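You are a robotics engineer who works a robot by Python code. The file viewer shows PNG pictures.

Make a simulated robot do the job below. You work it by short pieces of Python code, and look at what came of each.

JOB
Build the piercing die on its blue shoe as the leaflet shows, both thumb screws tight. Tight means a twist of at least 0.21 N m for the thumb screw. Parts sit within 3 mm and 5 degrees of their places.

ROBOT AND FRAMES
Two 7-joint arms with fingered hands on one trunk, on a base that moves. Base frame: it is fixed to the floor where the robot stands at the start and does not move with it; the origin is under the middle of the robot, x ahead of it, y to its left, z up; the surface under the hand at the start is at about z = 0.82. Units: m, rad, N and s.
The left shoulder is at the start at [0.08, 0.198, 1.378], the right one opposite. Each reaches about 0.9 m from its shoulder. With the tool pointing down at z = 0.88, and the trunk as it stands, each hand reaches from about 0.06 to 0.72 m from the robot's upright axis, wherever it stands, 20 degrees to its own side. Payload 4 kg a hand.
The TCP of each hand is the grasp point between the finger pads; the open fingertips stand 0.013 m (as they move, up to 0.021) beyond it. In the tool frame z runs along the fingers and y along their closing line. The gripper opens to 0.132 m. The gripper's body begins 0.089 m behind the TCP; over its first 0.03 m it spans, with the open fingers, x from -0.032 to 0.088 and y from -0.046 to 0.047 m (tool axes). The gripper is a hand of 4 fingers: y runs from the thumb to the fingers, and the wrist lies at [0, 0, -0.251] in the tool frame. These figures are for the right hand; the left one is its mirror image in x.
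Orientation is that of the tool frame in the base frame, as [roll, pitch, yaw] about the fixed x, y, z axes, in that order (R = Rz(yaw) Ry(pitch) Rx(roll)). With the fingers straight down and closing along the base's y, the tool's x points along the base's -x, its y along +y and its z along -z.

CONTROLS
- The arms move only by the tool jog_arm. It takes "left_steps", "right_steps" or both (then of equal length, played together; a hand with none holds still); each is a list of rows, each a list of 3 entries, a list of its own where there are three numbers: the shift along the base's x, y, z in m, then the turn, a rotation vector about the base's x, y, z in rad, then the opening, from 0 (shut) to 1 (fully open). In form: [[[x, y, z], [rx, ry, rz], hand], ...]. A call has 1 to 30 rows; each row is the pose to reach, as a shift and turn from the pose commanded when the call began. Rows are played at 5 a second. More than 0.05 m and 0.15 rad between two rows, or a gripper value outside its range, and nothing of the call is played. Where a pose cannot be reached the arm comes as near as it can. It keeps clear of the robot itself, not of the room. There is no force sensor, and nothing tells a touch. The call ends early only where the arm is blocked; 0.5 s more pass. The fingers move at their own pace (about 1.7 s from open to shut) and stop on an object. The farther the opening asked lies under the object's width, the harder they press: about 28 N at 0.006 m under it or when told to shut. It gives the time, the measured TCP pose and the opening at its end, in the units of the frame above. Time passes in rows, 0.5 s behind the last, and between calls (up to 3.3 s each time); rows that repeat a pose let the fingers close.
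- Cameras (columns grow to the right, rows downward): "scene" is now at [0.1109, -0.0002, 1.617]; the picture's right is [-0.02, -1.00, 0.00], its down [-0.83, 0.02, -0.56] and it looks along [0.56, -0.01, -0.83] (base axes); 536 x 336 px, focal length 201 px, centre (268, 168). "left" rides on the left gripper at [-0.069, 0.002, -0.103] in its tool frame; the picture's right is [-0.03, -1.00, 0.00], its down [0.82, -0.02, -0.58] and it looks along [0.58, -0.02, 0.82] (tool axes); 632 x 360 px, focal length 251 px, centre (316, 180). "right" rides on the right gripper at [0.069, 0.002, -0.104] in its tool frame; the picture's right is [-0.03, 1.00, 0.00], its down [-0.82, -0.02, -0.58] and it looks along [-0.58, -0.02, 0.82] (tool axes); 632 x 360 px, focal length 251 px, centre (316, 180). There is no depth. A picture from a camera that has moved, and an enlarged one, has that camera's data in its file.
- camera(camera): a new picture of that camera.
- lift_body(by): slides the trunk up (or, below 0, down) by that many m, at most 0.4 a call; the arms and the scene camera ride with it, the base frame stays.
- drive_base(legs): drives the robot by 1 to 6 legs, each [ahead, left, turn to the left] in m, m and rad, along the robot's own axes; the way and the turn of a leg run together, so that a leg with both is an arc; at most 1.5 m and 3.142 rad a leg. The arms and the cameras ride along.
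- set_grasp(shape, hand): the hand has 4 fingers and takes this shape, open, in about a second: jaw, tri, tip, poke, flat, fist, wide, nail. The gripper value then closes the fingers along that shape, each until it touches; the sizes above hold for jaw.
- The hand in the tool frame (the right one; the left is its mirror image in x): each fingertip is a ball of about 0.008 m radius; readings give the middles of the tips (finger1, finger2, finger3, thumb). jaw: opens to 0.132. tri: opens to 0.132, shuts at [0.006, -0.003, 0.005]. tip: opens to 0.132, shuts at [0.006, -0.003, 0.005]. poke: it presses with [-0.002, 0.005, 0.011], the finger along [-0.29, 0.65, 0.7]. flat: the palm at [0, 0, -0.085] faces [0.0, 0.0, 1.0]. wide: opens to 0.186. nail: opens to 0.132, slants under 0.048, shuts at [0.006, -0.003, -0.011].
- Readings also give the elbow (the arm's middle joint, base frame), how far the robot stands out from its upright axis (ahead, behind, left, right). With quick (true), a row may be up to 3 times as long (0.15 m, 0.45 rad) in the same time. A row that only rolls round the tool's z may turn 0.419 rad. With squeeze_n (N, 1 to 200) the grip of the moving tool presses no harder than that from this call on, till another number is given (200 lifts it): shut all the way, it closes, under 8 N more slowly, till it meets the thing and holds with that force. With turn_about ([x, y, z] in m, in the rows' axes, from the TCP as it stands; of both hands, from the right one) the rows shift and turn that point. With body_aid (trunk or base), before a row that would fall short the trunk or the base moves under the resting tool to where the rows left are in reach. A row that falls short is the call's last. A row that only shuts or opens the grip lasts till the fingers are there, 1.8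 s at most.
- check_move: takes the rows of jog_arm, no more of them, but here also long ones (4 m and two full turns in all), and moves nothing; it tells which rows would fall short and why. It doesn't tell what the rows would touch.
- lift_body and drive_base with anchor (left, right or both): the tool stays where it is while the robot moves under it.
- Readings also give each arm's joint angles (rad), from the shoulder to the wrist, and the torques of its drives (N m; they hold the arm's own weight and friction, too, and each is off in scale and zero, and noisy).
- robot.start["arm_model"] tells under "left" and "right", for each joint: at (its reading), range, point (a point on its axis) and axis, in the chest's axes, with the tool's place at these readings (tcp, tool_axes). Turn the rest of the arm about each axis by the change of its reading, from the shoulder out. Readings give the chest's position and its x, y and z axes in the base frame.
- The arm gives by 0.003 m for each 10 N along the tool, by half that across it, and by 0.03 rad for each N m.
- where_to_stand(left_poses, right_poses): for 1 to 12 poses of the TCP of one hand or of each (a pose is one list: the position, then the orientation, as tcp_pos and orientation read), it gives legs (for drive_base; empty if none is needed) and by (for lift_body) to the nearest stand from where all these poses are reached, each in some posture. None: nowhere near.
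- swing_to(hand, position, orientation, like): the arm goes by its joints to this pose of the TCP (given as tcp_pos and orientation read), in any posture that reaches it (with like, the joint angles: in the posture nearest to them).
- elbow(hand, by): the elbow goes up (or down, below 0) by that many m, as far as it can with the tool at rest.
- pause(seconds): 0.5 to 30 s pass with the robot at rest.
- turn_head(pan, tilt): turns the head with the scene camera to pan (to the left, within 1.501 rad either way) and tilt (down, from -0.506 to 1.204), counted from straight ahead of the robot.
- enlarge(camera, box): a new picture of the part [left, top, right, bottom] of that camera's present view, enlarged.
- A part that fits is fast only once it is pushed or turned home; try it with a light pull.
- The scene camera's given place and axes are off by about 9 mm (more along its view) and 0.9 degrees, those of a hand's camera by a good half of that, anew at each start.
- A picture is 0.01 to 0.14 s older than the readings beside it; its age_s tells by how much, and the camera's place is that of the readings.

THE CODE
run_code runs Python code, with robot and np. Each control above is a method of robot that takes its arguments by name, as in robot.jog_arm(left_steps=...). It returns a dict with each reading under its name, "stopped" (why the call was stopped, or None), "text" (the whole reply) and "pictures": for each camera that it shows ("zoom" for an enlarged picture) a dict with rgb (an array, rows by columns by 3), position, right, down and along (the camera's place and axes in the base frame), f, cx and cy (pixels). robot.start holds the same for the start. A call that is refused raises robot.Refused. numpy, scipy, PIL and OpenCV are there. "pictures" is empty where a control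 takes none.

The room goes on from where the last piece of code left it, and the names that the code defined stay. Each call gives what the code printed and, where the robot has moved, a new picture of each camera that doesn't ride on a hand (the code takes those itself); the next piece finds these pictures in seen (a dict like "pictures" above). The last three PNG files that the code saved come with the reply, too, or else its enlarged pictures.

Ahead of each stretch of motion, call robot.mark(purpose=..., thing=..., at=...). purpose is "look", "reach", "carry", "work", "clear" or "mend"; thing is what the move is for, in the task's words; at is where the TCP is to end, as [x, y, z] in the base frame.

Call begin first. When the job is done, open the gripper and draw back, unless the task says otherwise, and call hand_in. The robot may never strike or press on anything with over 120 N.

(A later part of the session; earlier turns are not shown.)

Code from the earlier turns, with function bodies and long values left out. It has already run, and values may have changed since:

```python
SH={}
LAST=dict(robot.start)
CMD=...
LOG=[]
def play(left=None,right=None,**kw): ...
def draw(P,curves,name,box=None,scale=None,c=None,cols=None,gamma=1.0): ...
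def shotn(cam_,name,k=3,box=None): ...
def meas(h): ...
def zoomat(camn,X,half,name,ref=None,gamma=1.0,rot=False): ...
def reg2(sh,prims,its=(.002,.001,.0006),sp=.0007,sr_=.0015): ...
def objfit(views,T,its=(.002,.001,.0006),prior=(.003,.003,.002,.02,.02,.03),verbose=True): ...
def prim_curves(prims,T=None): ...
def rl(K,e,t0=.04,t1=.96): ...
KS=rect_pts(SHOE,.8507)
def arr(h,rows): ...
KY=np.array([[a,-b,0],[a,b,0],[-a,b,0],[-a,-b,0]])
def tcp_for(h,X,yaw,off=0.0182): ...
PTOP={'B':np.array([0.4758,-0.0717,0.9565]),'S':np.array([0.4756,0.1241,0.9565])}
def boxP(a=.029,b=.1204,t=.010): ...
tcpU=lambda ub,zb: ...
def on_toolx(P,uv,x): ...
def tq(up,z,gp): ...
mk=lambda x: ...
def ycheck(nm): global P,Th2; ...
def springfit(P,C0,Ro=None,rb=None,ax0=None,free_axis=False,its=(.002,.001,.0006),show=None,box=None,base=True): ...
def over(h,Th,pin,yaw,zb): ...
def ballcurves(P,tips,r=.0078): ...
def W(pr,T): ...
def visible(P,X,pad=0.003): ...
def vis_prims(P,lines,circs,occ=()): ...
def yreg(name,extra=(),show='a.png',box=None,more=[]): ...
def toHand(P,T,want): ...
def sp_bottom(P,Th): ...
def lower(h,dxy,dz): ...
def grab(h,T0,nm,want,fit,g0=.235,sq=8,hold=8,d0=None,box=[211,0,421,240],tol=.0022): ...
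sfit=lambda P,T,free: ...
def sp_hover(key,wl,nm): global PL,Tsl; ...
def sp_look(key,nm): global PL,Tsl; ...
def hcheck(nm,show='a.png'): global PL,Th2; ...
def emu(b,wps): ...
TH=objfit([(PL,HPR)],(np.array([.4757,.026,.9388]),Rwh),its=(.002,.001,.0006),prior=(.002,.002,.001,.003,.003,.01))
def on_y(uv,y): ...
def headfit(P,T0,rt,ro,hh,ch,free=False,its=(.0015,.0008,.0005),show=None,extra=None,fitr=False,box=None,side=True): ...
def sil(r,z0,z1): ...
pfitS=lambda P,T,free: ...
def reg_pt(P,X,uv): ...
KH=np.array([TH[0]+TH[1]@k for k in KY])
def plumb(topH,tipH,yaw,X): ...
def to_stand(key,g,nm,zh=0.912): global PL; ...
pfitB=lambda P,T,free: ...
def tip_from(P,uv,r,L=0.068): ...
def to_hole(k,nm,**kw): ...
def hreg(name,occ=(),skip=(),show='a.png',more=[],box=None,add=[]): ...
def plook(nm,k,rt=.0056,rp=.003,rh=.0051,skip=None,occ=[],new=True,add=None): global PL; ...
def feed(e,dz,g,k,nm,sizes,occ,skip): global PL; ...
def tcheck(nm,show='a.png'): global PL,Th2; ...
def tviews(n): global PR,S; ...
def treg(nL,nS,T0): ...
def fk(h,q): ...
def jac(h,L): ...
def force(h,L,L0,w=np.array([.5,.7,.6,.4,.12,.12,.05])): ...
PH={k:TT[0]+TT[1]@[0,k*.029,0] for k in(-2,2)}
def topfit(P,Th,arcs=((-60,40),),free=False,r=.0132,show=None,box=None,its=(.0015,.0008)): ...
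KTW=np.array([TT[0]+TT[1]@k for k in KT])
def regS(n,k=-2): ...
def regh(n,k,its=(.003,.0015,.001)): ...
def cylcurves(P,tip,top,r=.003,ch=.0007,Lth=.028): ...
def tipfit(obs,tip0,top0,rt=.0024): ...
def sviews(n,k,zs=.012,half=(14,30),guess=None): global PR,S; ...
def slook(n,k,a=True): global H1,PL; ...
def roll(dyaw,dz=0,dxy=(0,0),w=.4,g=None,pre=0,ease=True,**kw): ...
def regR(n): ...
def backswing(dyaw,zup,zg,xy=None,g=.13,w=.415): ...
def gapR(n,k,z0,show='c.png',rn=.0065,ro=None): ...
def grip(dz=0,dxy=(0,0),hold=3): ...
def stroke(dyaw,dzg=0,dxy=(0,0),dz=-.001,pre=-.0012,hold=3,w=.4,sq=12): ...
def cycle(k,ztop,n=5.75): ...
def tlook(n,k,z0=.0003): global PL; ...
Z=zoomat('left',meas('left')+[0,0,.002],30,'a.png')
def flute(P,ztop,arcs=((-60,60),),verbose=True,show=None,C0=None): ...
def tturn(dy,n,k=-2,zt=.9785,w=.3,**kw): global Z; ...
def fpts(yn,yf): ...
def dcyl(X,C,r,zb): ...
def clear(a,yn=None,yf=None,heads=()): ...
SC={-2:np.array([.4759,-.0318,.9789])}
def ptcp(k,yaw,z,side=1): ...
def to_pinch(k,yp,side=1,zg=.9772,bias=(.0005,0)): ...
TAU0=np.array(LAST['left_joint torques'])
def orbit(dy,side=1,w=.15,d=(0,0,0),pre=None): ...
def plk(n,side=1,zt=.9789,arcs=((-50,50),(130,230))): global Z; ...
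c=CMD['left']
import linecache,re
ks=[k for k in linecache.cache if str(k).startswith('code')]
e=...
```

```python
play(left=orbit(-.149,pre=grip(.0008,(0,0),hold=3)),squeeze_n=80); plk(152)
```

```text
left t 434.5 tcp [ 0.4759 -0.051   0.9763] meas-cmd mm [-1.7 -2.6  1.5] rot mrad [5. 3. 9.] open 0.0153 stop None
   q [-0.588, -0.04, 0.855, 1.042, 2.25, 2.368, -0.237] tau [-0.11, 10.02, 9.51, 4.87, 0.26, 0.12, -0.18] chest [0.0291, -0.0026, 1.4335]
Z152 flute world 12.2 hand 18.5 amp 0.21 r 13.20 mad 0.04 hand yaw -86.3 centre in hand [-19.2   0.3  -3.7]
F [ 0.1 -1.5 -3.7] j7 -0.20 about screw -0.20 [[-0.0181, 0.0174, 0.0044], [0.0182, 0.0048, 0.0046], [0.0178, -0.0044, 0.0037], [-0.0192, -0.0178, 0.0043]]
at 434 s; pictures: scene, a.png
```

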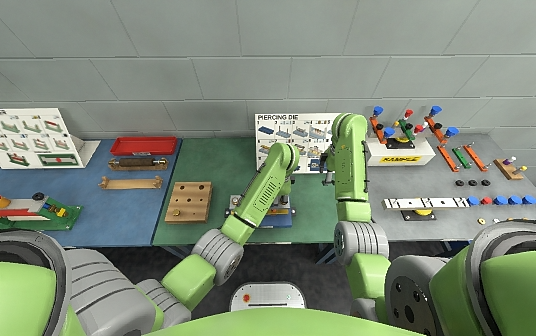

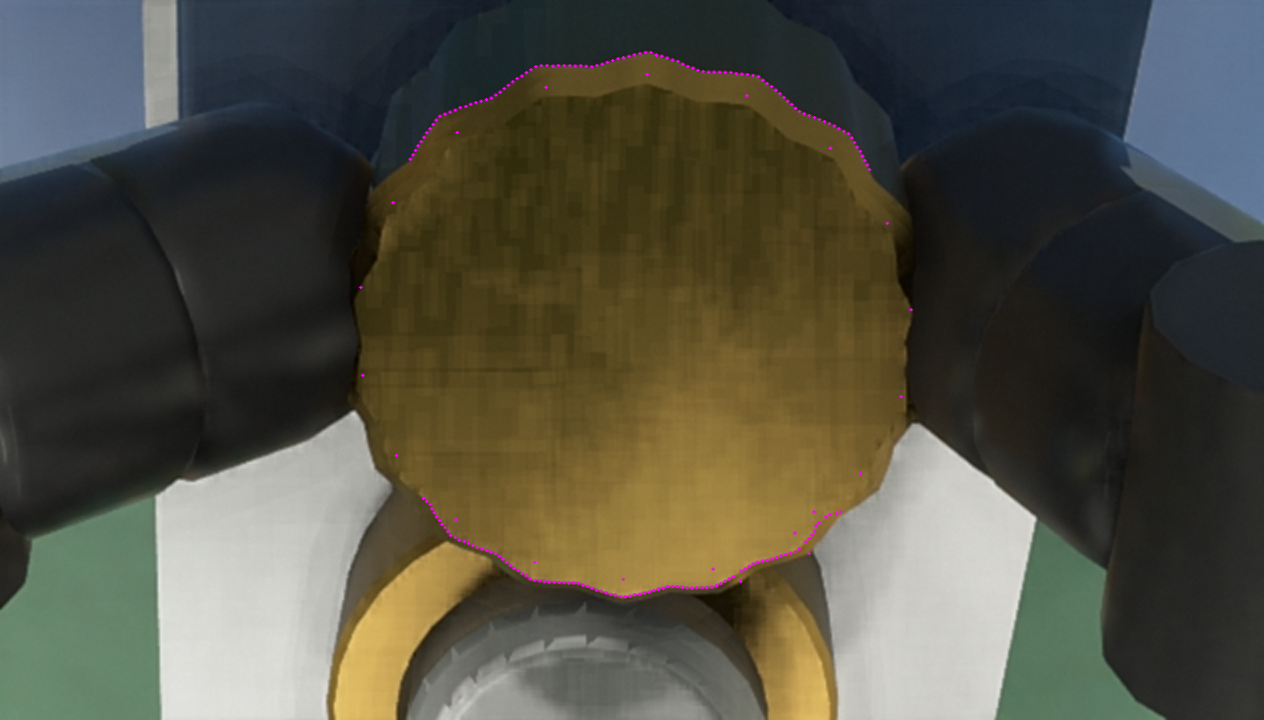

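```python
c=CMD['left']; AX=c['p'][:2]-.018*np.array([np.cos(c['yaw']),np.sin(c['yaw'])]); RAD=.018; print(AX)
def orb(dy,r1,n=None,dz=0,dax=(0,0),side=1):
    global RAD,AX
    c=CMD['left']; y0=c['yaw']; N=int(np.ceil(abs(dy)/.1499)) if n is None else n; A1=AX+dax
    A=np.array([np.r_[AX+(A1-AX)*u+side*(RAD+(r1-RAD)*u)*np.array([np.cos(y0+dy*u),np.sin(y0+dy*u)]),c['p'][2]+dz*u,y0+dy*u,0.0] for u in np.arange(1,N+1)/N]); RAD=r1; AX=A1
    return A
def plk(n,side=1,zt=.9789,arcs=((-50,50),(130,230)),r=None):
    global Z
    t=meas('left'); y=CMD['left']['yaw']; C=t-side*(RAD if r is None else r)*np.array([np.cos(y),np.sin(y),0]); C[2]=zt
    Z=zoomat('left',C,40,None); Z['name']='Z%d'%n; SH[Z['name']]=Z; flute(Z,zt,arcs,C0=C,show='a.png')
    F=force('left',LAST,TAU0,w=np.array([.5,.7,.6,.4,.12,.12,50])); tq=LAST['left_joint torques'][6]-.02; r_=(t-C)[:2]
    print('F',np.round(F,1),'j7 %.2f'%tq,'about screw %.2f'%(tq+r_[0]*F[1]-r_[1]*F[0]),LAST['left_fingertips'])
play(left=orb(-.29,.011,n=3,dz=.001),squeeze_n=200); plk(153)
```

```text
[ 0.4766 -0.0304]
left t 435.6 tcp [ 0.4732 -0.0427  0.9747] meas-cmd mm [-0.8 -1.6 -1.1] rot mrad [3. 4. 3.] open 0.0141 stop None
   q [-0.576, -0.108, 0.956, 0.993, 2.276, 2.335, -0.524] tau [0.46, 9.53, 11.06, 5.49, -0.17, 0.32, 0.07] chest [0.0293, -0.0026, 1.4328]
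Z153 flute world 10.9 hand 14.2 amp 0.21 r 12.72 mad 0.02 hand yaw -103.3 centre in hand [-10.2   0.2  -2.6]
F [-2.1  2.   0.9] j7 0.05 about screw 0.02 [[-0.0187, 0.0149, 0.0036], [0.0182, 0.0048, 0.0046], [0.0178, -0.0044, 0.0037], [-0.0164, -0.0171, 0.0045]]
at 436 s; pictures: scene, a.png
```

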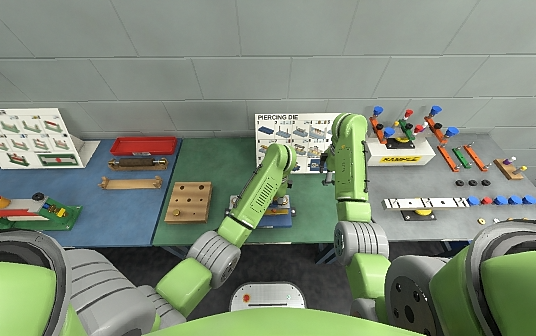

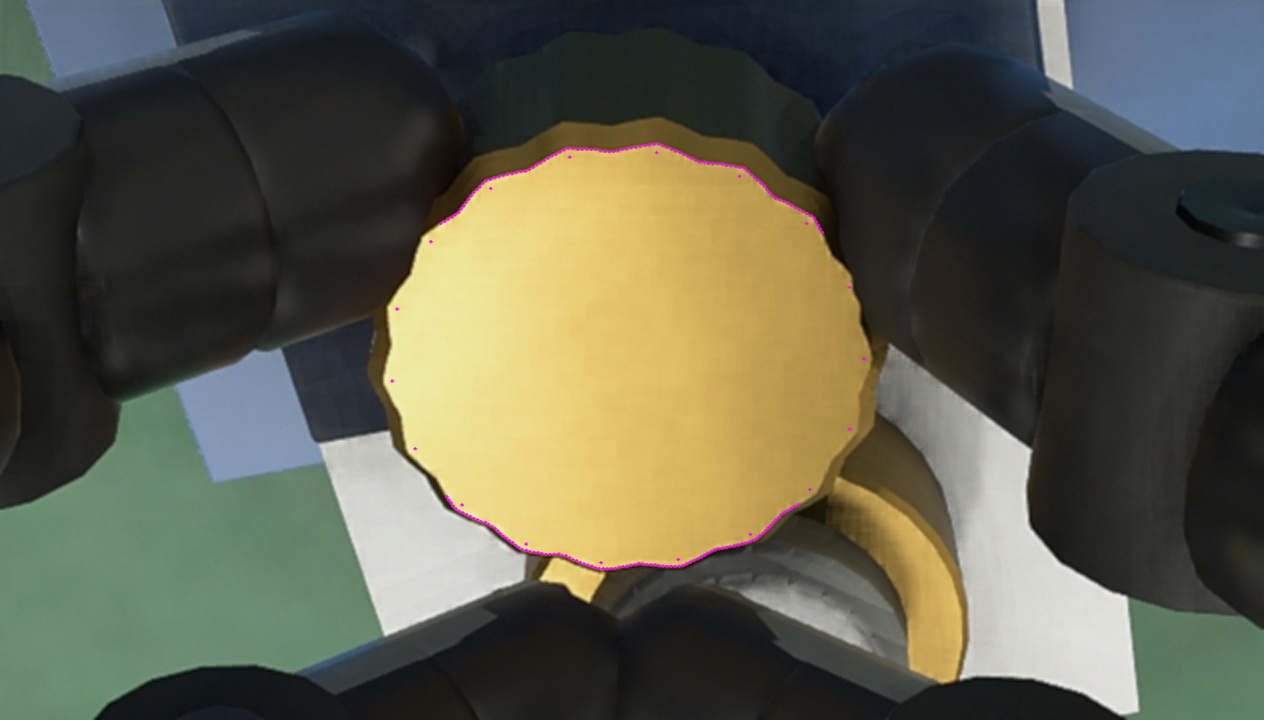

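```python
for y in(-2.1,-2.3,-2.5,-2.7): print(y,clear(np.r_[AX+.016*np.array([np.cos(y),np.sin(y)]),.9755,y,0],.017,.005))
A=np.vstack([orb(-.3,.0165,n=3)]); c=CMD['left']; sv=dict(c); c['p']=A[-1][:3].copy(); c['yaw']=A[-1][3]; A=np.vstack([A,orb(-.2,.017,n=2)]); c.update(sv)
play(left=A); plk(154)
```

```text
-2.1 [20.2]
-2.3 [13.3]
-2.5 [6.9]
-2.7 [2.1]
left t 437.1 tcp [ 0.4694 -0.0363  0.9755] meas-cmd mm [ 4.2  6.7 -0.3] rot mrad [ 4. -6.  2.] open 0.0116 stop None
   q [-0.583, -0.171, 1.038, 0.958, 2.295, 2.293, -0.991] tau [-7.41, 10.67, 12.39, 6.72, 3.81, 2.78, -0.01] chest [0.0308, 0.0006, 1.4334]
Z154 flute world 13.1 hand 5.2 amp 0.19 r 12.45 mad 0.39 hand yaw -132.2 centre in hand [-17.4  -0.5  -2.9]
F [ -9.9 -12.7   3.1] j7 -0.03 about screw -0.01 [[-0.0182, 0.0122, 0.0021], [0.0182, 0.0048, 0.0046], [0.0178, -0.0044, 0.0037], [-0.0187, -0.0113, 0.0029]]
at 437 s; pictures: scene, a.png
```

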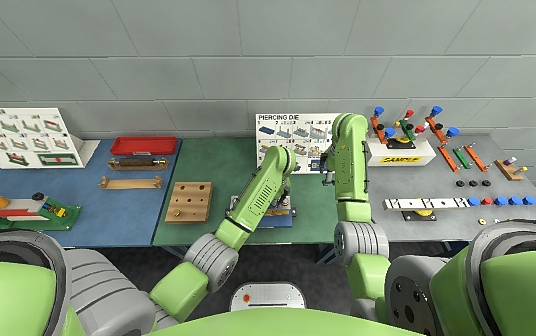

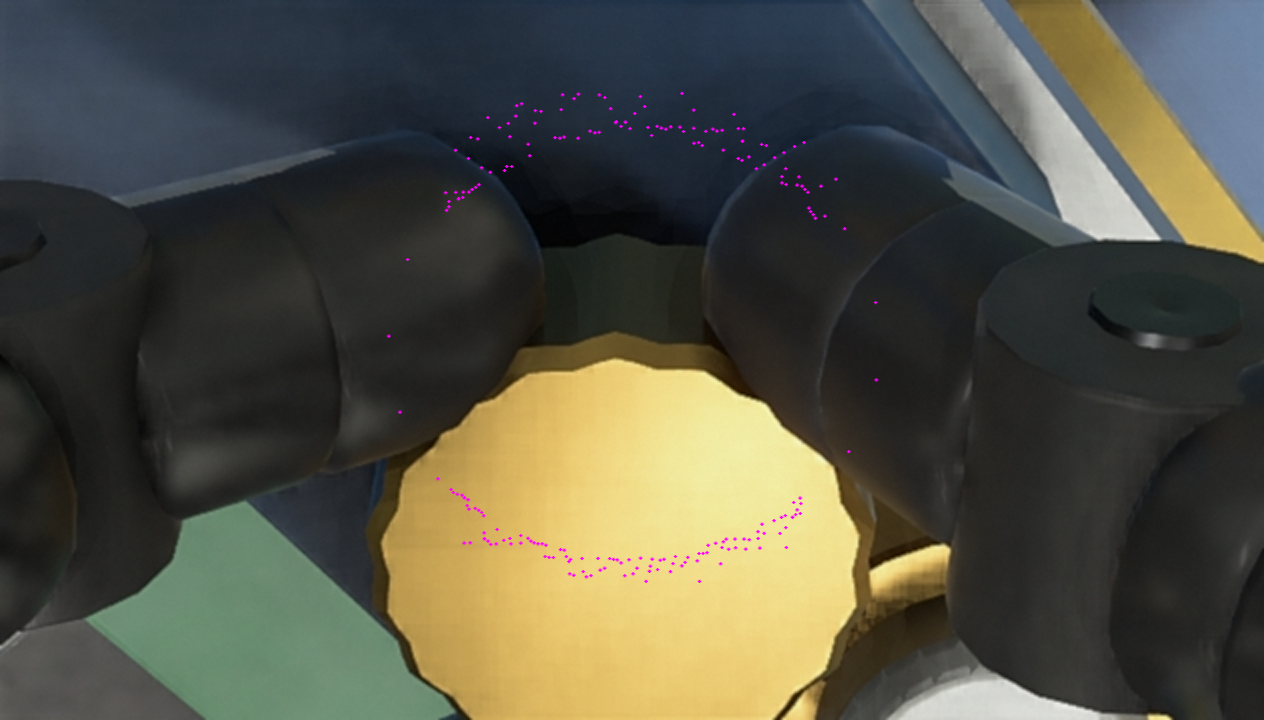

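```python
plk(154,r=.005,arcs=((-60,60),(165,195)))
S=zoomat('scene',np.array([0.4756,-0.02,0.96]),16,'b.png'); PR=zoomat('right',PH[-2]+[0,0,.012],36,'c.png',gamma=.8)
for L in LOG[-9:]: print(L['time'],L['left_tcp_pos'],L['left_orientation'],L['left_joint torques'],L['left_joint angles'][6])
```

```text
Z154 flute world 9.8 hand 2.0 amp 0.21 r 12.75 mad 0.02 hand yaw -132.2 centre in hand [-4.3 -0.1 -3. ]
F [ -9.9 -12.7   3.1] j7 -0.03 about screw -0.02 [[-0.0182, 0.0122, 0.0021], [0.0182, 0.0048, 0.0046], [0.0178, -0.0044, 0.0037], [-0.0187, -0.0113, 0.0029]]
425.3 [0.4748, -0.0314, 0.9784] [3.136, -0.001, 2.968] [-1.38, 11.55, 12.97, 7.09, 0.98, 0.08, -0.09] -1.967
428.9 [0.4865, -0.0471, 0.9783] [3.141, 0.002, -0.917] [0.47, 11.46, 10.97, 5.66, -0.04, 0.05, 0.02] 0.311
431.1 [0.4849, -0.049, 0.9763] [3.14, 0.005, -1.064] [-0.7, 12.5, 11.92, 6.5, 0.46, 0.18, -0.13] 0.176
431.6 [0.4832, -0.0499, 0.9768] [-3.14, 0.001, -1.213] [-0.18, 11.69, 11.29, 5.65, 0.5, 0.5, -0.16] 0.045
432.1 [0.4806, -0.0512, 0.9771] [3.139, -0.001, -1.36] [-0.36, 11.89, 11.35, 5.85, 0.31, 0.14, -0.13] -0.096
433.2 [0.4789, -0.0498, 0.9762] [3.141, 0.001, -1.36] [0.08, 9.31, 9.5, 4.51, 0.03, 0.14, -0.11] -0.098
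434.5 [0.4759, -0.051, 0.9763] [3.139, 0.005, -1.508] [-0.11, 10.02, 9.51, 4.87, 0.26, 0.12, -0.18] -0.237
435.6 [0.4732, -0.0427, 0.9747] [3.137, 0.002, -1.804] [0.46, 9.53, 11.06, 5.49, -0.17, 0.32, 0.07] -0.524
437.1 [0.4694, -0.0363, 0.9755] [-3.14, 0.007, -2.305] [-7.41, 10.67, 12.39, 6.72, 3.81, 2.78, -0.01] -0.991
at 437 s; pictures: a.png, b.png, c.png
```

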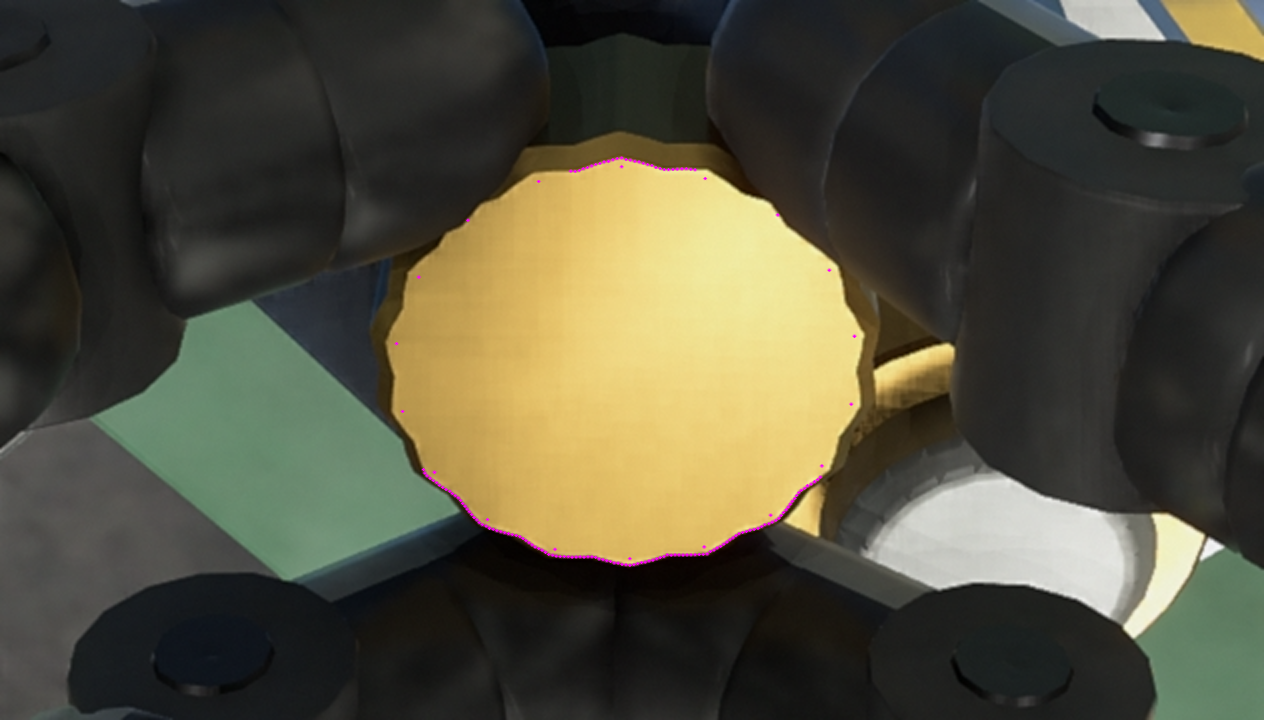

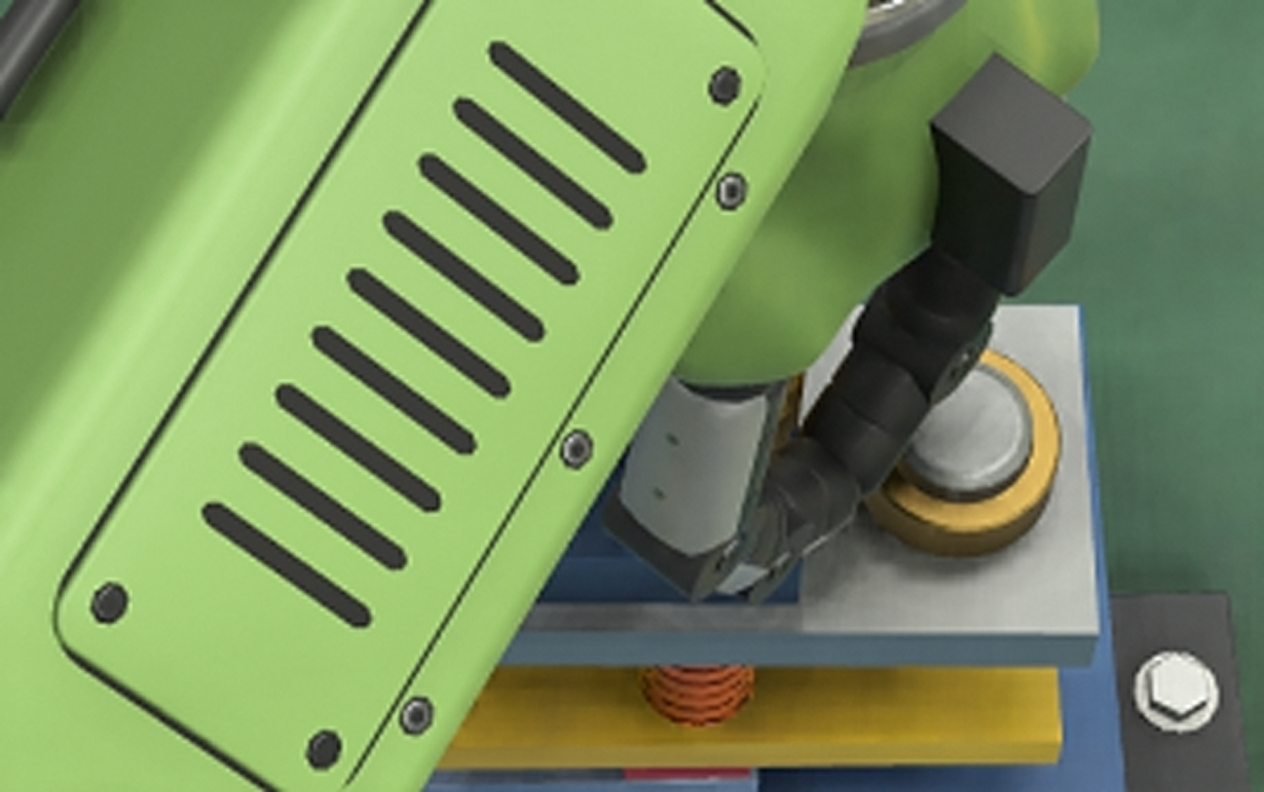

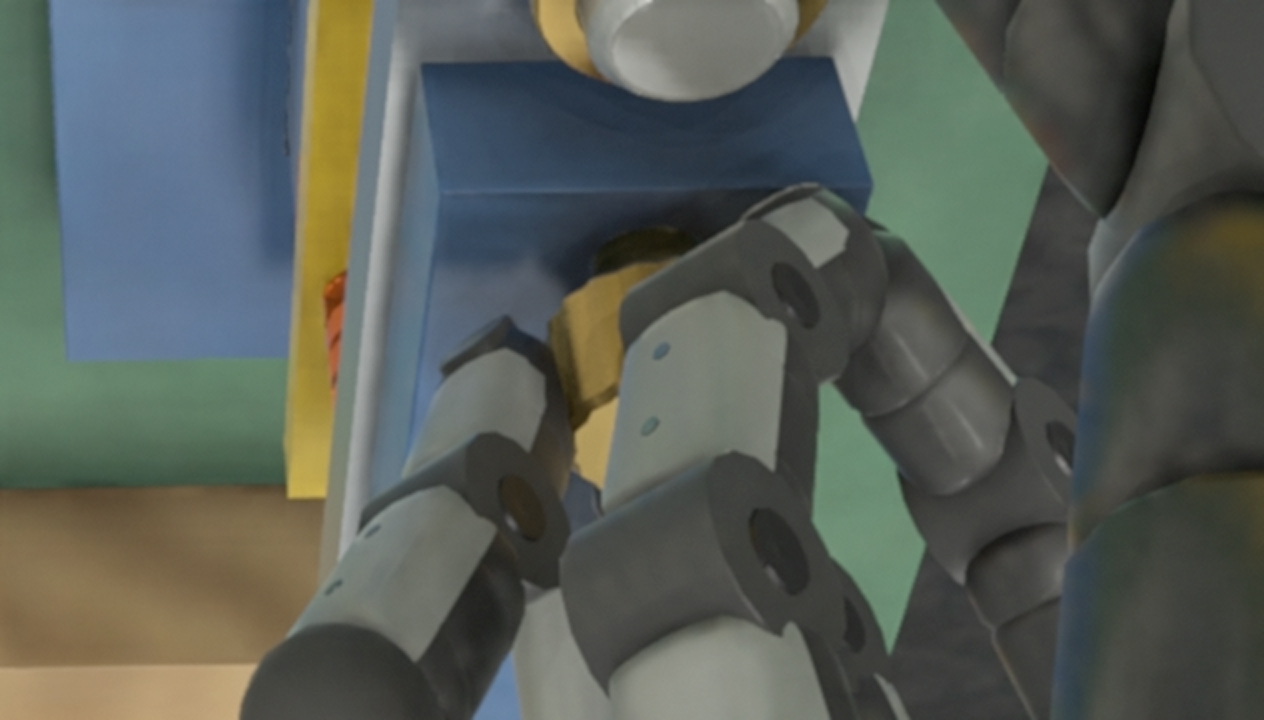

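```python
AX=np.array([.4763,-.0312]); c=CMD['left']; y0=c['yaw']; y1=-.58
pm=meas('left'); A=[np.r_[(c['p'][:2]*.55+pm[:2]*.45),.9765,y0,.12],np.r_[(c['p'][:2]*.7+pm[:2]*.3),.977,y0,.27]]
N=12
for i in range(1,N+1):
    y=y0+(y1-y0)*i/N; A.append(np.r_[AX+.018*np.array([np.cos(y),np.sin(y)]),.9772,y,.27 if i<N-1 else .255])
A=np.array(A); RAD=.018
print([tuple(clear(a,heads=[SC[-2]])) for a in A])
robot.mark(purpose='mend',thing='thumb screw',at=[float(x) for x in A[-1][:3]])
play(left=A); TAU0=np.array(LAST['left_joint torques']); plk(155)
S=zoomat('scene',np.array([0.4756,-0.02,0.96]),16,'b.png'); PR=zoomat('right',PH[-2]+[0,0,.0],36,'c.png',gamma=.8)
```

```text
[(np.float64(10.8), np.float64(-6.7)), (np.float64(12.4), np.float64(2.7)), (np.float64(22.5), np.float64(3.0)), (np.float64(28.7), np.float64(2.9)), (np.float64(34.7), np.float64(2.8)), (np.float64(38.4), np.float64(2.7)), (np.float64(41.8), np.float64(2.6)), (np.float64(38.8), np.float64(2.6)), (np.float64(35.2), np.float64(2.5)), (np.float64(29.5), np.float64(2.4)), (np.float64(23.4), np.float64(2.4)), (np.float64(17.1), np.float64(2.3)), (np.float64(10.9), np.float64(1.3)), (np.float64(5.1), np.float64(1.3))]
left t 440.4 tcp [ 0.4913 -0.0421  0.979 ] meas-cmd mm [-0.1 -1.   1.8] rot mrad [0. 5. 4.] open 0.0344 stop None
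   q [-0.552, 0.045, 0.717, 1.127, 2.217, 2.424, 0.62] tau [-0.17, 11.54, 11.06, 6.13, 0.0, 0.05, 0.07] chest [0.03, -0.0023, 1.4341]
Z155 flute world 10.3 hand 3.3 amp 0.22 r 13.35 mad 0.04 hand yaw -33.0 centre in hand [-21.    3.   -0.6]
F [0. 0. 0.] j7 0.05 about screw 0.05 [[-0.018, 0.0251, 0.0051], [0.0184, 0.0242, 0.005], [0.0188, -0.0243, 0.005], [-0.0176, -0.0243, 0.0048]]
at 440 s; pictures: scene, a.png, b.png, c.png
```

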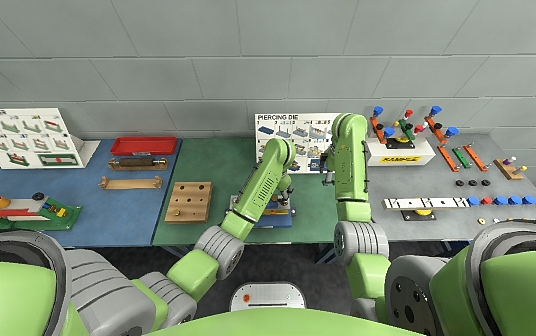

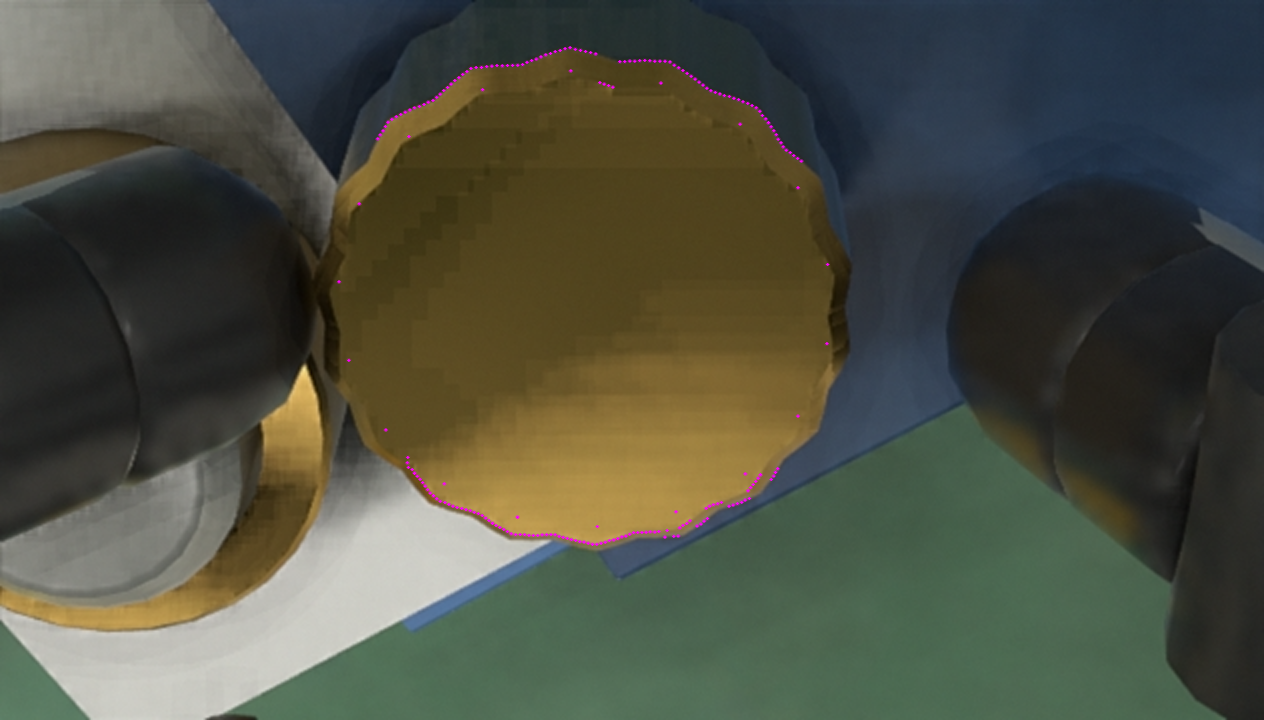

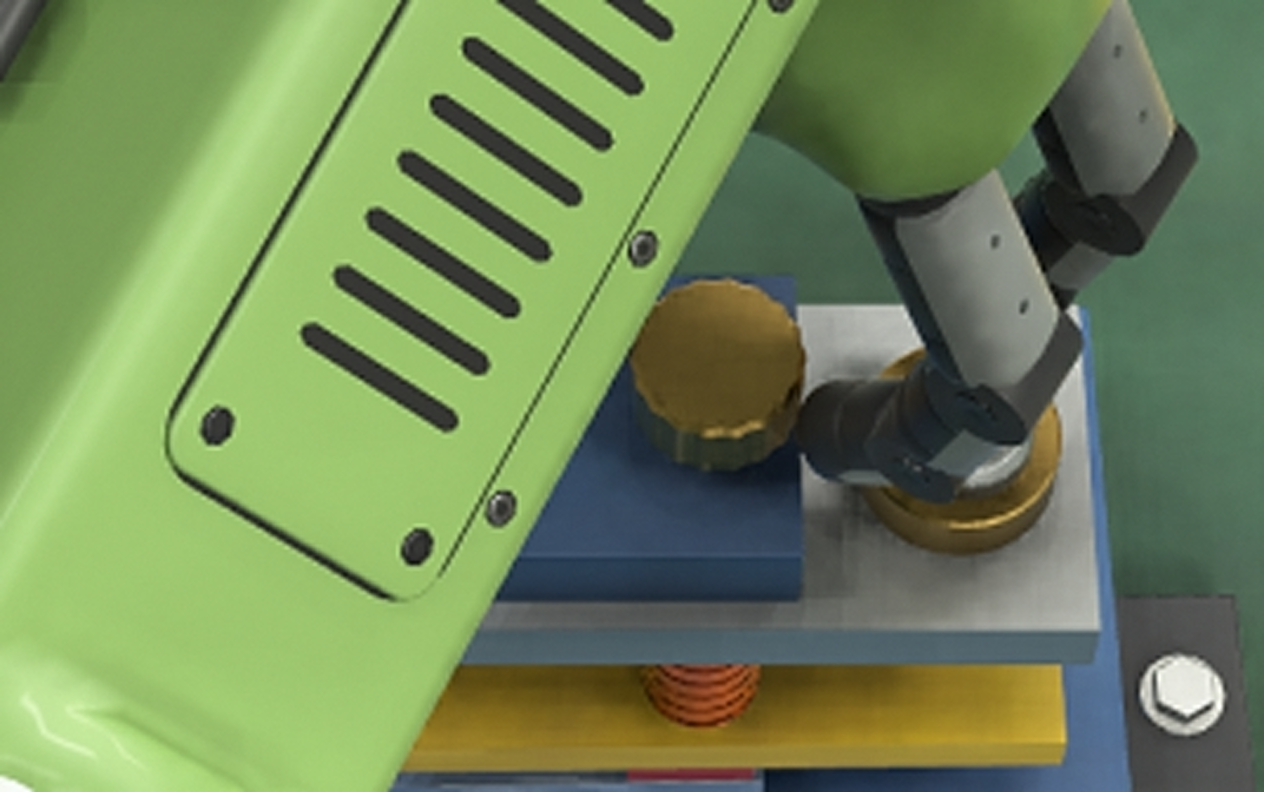

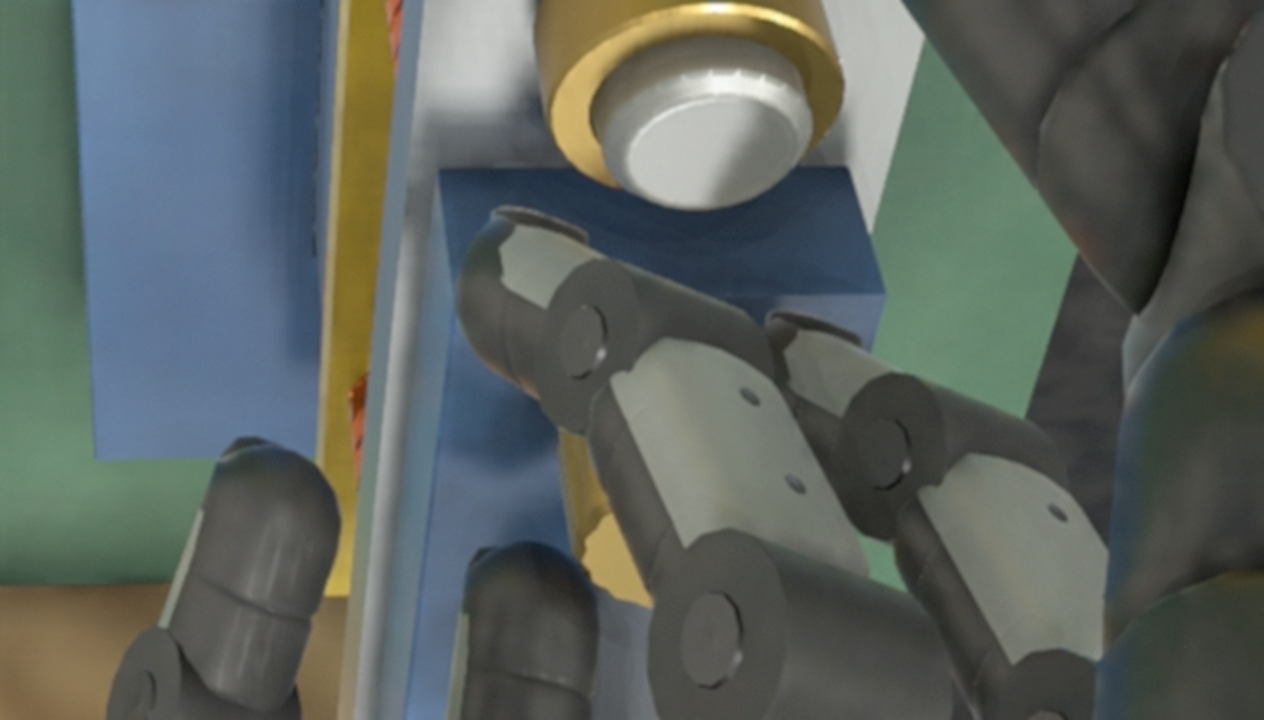

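```python
S=shotn('scene','S155',6,[222,185,311,241]); 
reg2('S155',[rl(KS,i,.04,.96) for i in range(4)],(.003,.0015,.001),sp=.003,sr_=.002)
cur=prim_curves([rl(KS,i) for i in range(4)]+[rl(KH,i) for i in range(4)]+[rl(KTW,i) for i in range(4)]+[('c',PTOP['B'],.0094),('c',PTOP['S'],.0076),('c',SC[-2],.013)])
draw(S,cur,'a.png',scale=2.3); print(KS,KY); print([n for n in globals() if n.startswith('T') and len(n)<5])
```

```text
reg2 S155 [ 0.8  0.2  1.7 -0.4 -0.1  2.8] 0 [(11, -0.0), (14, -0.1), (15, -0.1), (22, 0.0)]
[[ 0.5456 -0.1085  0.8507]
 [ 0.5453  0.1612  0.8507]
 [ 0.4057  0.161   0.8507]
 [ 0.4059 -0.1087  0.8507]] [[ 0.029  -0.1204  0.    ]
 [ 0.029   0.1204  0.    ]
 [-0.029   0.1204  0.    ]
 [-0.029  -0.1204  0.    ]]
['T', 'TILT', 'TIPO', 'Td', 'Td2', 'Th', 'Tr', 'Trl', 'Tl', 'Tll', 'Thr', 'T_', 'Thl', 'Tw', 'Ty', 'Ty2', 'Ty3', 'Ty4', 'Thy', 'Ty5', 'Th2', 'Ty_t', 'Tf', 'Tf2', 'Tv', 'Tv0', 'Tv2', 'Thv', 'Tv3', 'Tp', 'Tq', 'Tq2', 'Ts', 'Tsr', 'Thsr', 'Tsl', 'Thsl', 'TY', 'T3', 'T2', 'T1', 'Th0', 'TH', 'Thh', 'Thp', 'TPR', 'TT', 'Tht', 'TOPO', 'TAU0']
at 440 s; pictures: a.png
```

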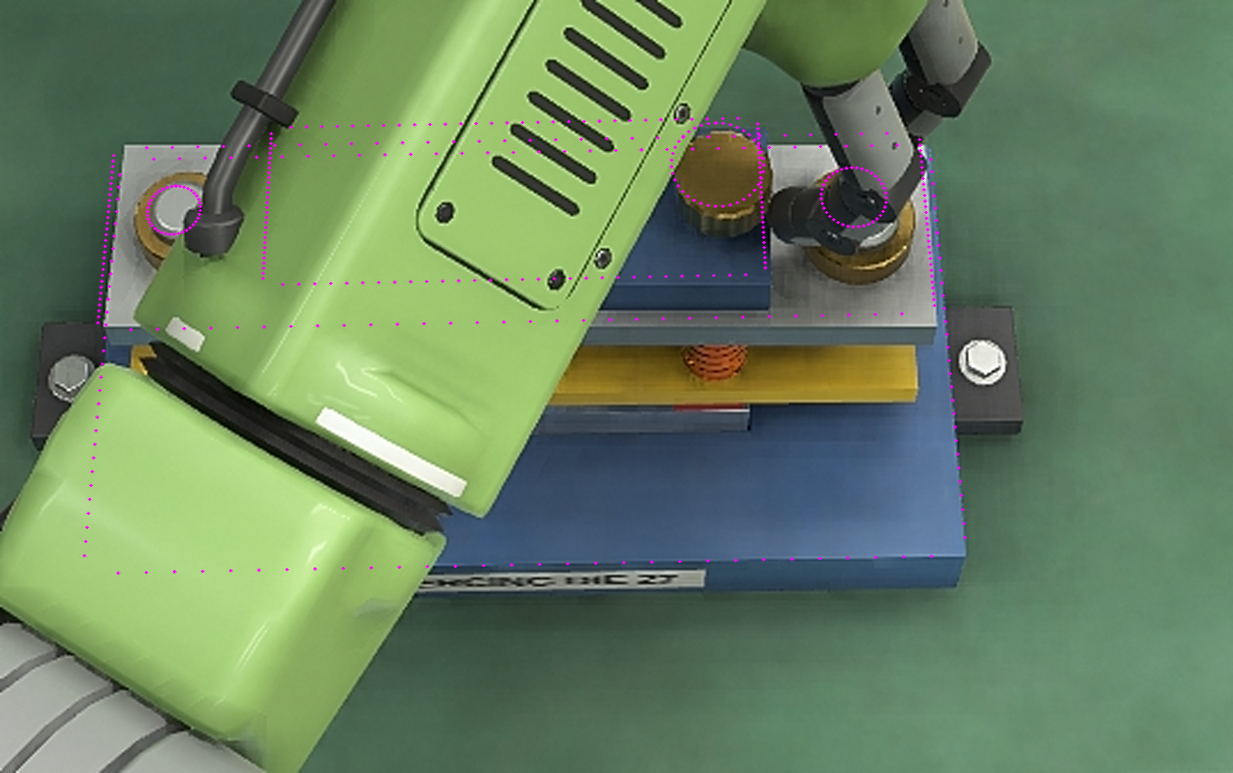

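```python
c=CMD['left']; e=np.array([np.cos(c['yaw']),np.sin(c['yaw'])]); ep=np.array([-e[1],e[0]])
robot.mark(purpose='work',thing='thumb screw',at=[float(x) for x in c['p']])
d=-e*.0019-ep*.002; A=np.vstack([[np.r_[c['p']+np.r_[d,-.001],c['yaw'],.245]],grip(-.001,d,hold=5)])
play(left=A,squeeze_n=200); plk(156)
```

```text
left t 442.5 tcp [ 0.4872 -0.0415  0.9761] meas-cmd mm [-1.5  0.2 -0.1] rot mrad [0. 5. 2.] open 0.0183 stop None
   q [-0.557, 0.037, 0.717, 1.136, 2.218, 2.423, 0.625] tau [1.0, 12.81, 11.73, 6.82, -0.22, -0.54, 0.04] chest [0.0296, -0.0026, 1.4341]
Z156 flute world 10.5 hand 3.6 amp 0.22 r 13.40 mad 0.05 hand yaw -33.1 centre in hand [-18.2  -0.2  -2.3]
F [ 3.1 -0.5  0. ] j7 0.02 about screw 0.04 [[-0.0178, 0.0186, 0.0055], [0.0182, 0.0035, 0.0048], [0.0182, -0.0063, 0.0037], [-0.0179, -0.0191, 0.0038]]
at 442 s; pictures: scene, a.png
```

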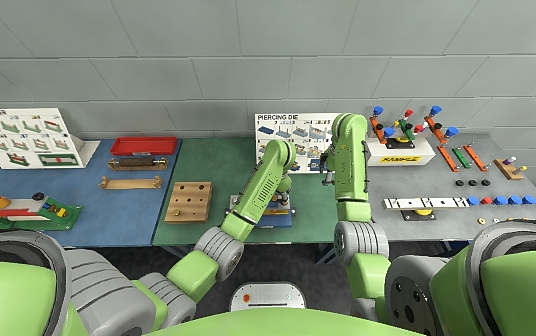

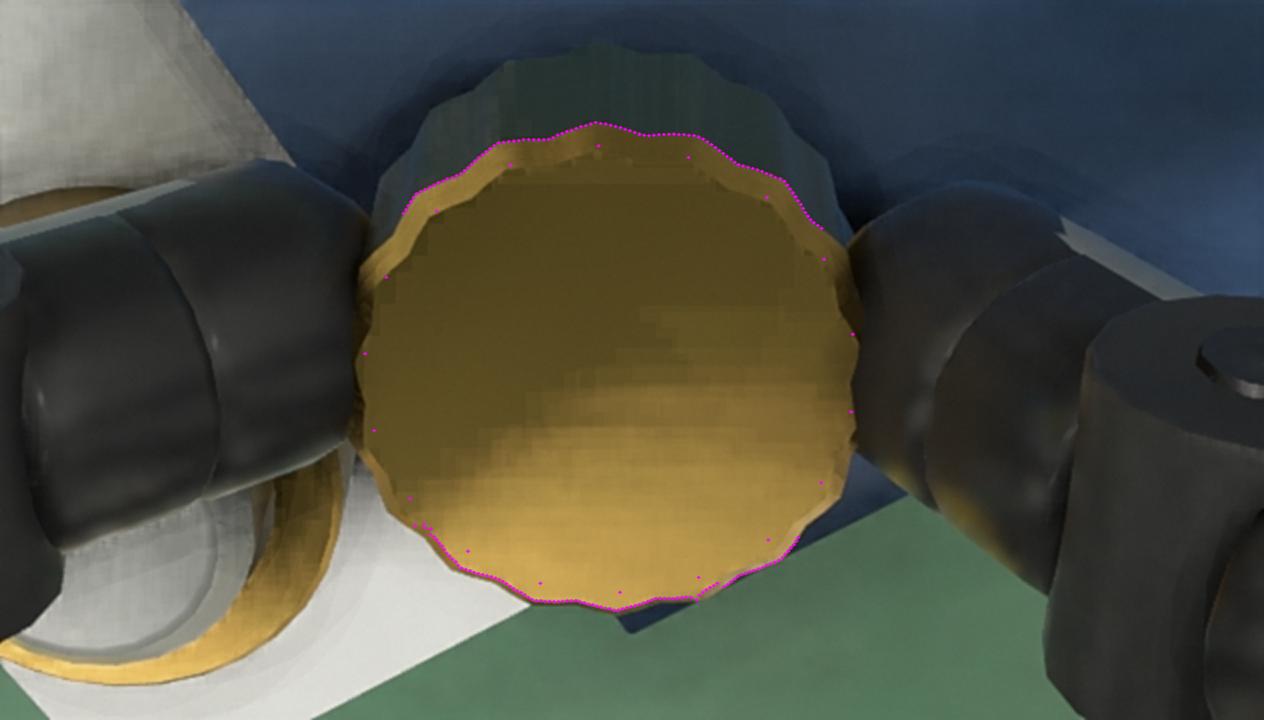

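```python
c=CMD['left']; A=np.array([np.r_[c['p'],c['yaw']-.41,0.0]])
play(left=A); plk(157)
S=zoomat('scene',np.array([0.4756,-0.02,0.96]),16,'b.png')
```

```text
left t 443.2 tcp [ 0.4853 -0.046   0.9765] meas-cmd mm [-3.4 -4.3  0.3] rot mrad [-8.  7. 16.] open 0.0177 stop None
   q [-0.557, 0.009, 0.771, 1.094, 2.246, 2.395, 0.253] tau [4.49, 12.92, 11.65, 6.23, -2.07, -2.05, -0.5] chest [0.0275, -0.0056, 1.4322]
Z157 flute world 4.0 hand 19.6 amp 0.22 r 13.39 mad 0.03 hand yaw -55.6 centre in hand [-18.2   1.2  -2.1]
F [ 8.4  5.3 -1.8] j7 -0.52 about screw -0.34 [[-0.0179, 0.0186, 0.0061], [0.0182, 0.0035, 0.0048], [0.0182, -0.0063, 0.0037], [-0.0197, -0.0168, 0.0025]]
at 443 s; pictures: scene, a.png, b.png
```

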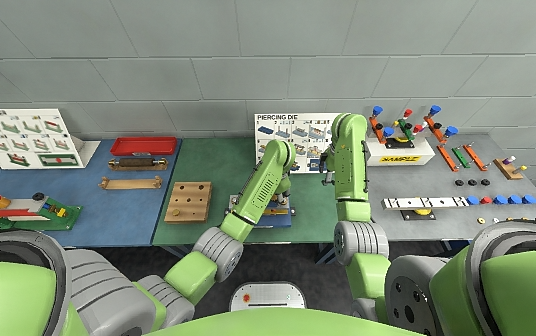

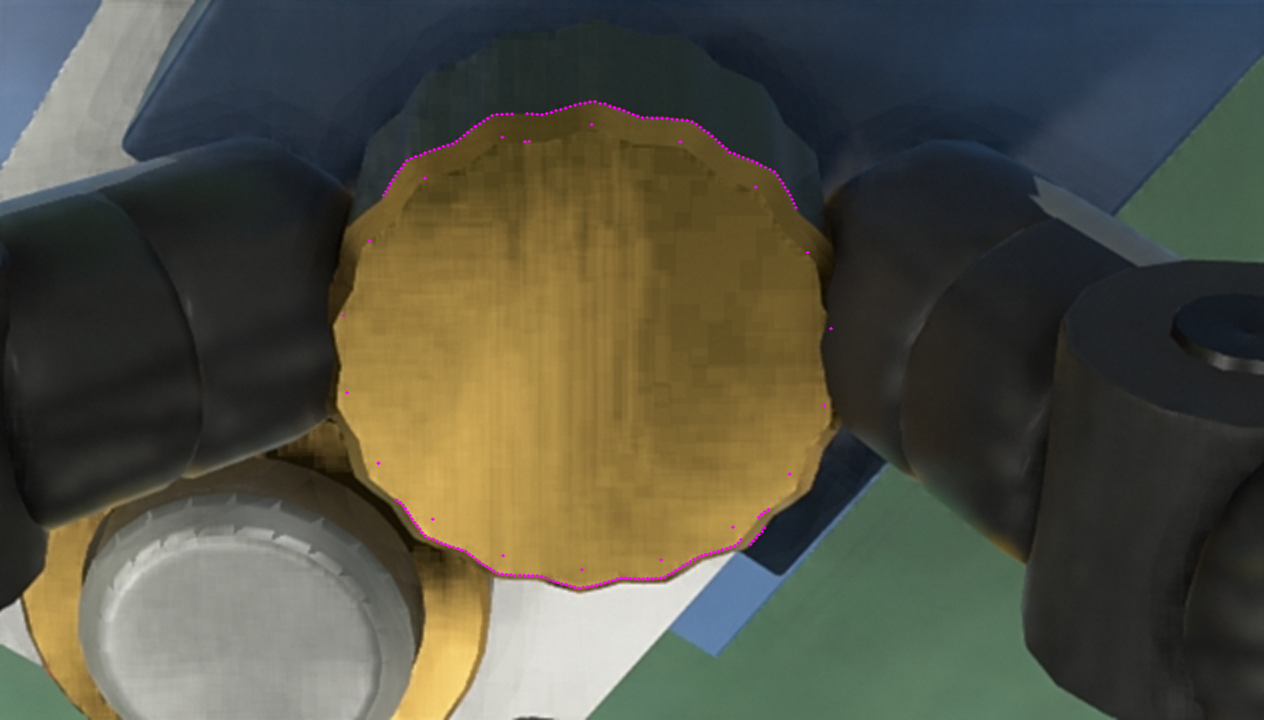

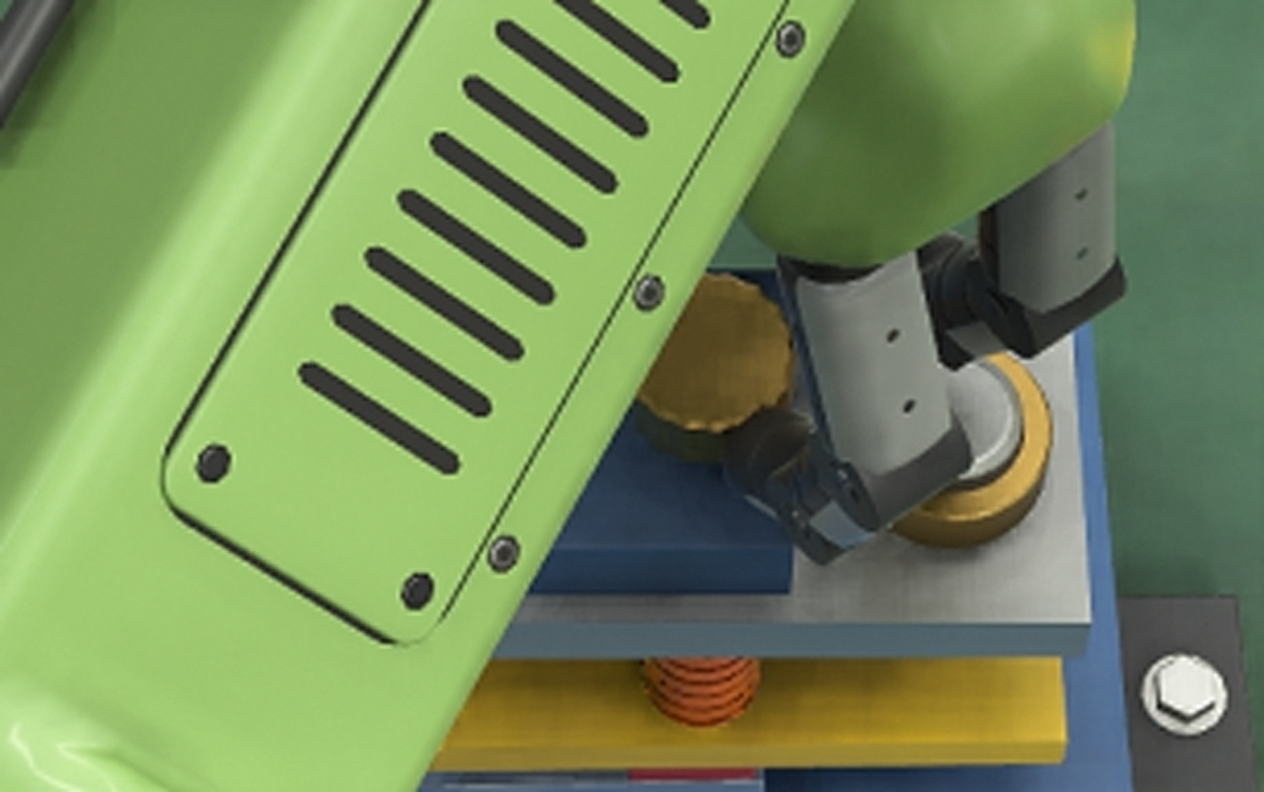

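```python
KHL=np.array([TH[1].T@(k-TH[0]) for k in KH])
def assy(n,show='a.png',hp=None,sp=None,T0=None):
    S=shotn('scene',n,6,[222,185,311,241])
    reg2(n,sp or [rl(KS,3,.04,.96),rl(KS,2,.55,.97)],(.003,.0015,.001),sp=.001,sr_=.002)
    hp=hp or [('l',KHL[0],KHL[1],.72,.97),('l',KHL[0],KHL[1],.005,.035),('l',KHL[1],KHL[2],.04,.7),('l',KHL[3],KHL[0],.05,.95),('l',KHL[2],KHL[3],.92,.99)]
    T=objfit([(S,hp)],TH if T0 is None else T0,its=(.005,.003,.0015,.001),prior=(.004,.004,.0001,.001,.001,.03))
    for nm,y in(('right end',-.098),('left end',.098),('centre',0)): print(nm,np.round((T[0]+T[1]@[0,y,0]-(TH[0]+TH[1]@[0,y,0]))*1e3,1))
    draw(S,prim_curves([rl(KS,i) for i in range(4)]+[('c',PTOP['B'],.0094),('c',PTOP['S'],.0076)])+prim_curves(hp,T),show,scale=2.3); return T
print(TH, KHL)
Tn=assy('S157')
```

```text
(array([0.4759, 0.026 , 0.9388]), array([[-1.    ,  0.0024,  0.002 ],
       [-0.0024, -1.    , -0.0007],
       [ 0.002 , -0.0007,  1.    ]])) [[ 0.029  -0.1204 -0.    ]
 [ 0.029   0.1204  0.    ]
 [-0.029   0.1204  0.    ]
 [-0.029  -0.1204 -0.    ]]
reg2 S157 [ 0.   0.  -0.  -0.   0.   0.3] 0 [(27, 0.0), (27, 0.0)]
obj [0.4757 0.026  0.9386] rot mrad [   3.    -0.4 3125.3] [(30, 0.0), (30, -0.0), (21, 0.7), (30, 0.5), (30, -0.0)]
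right end [ 1.6  0.  -0.2]
left end [-2.1  0.1 -0.1]
centre [-0.3  0.  -0.2]
at 443 s; pictures: a.png
```

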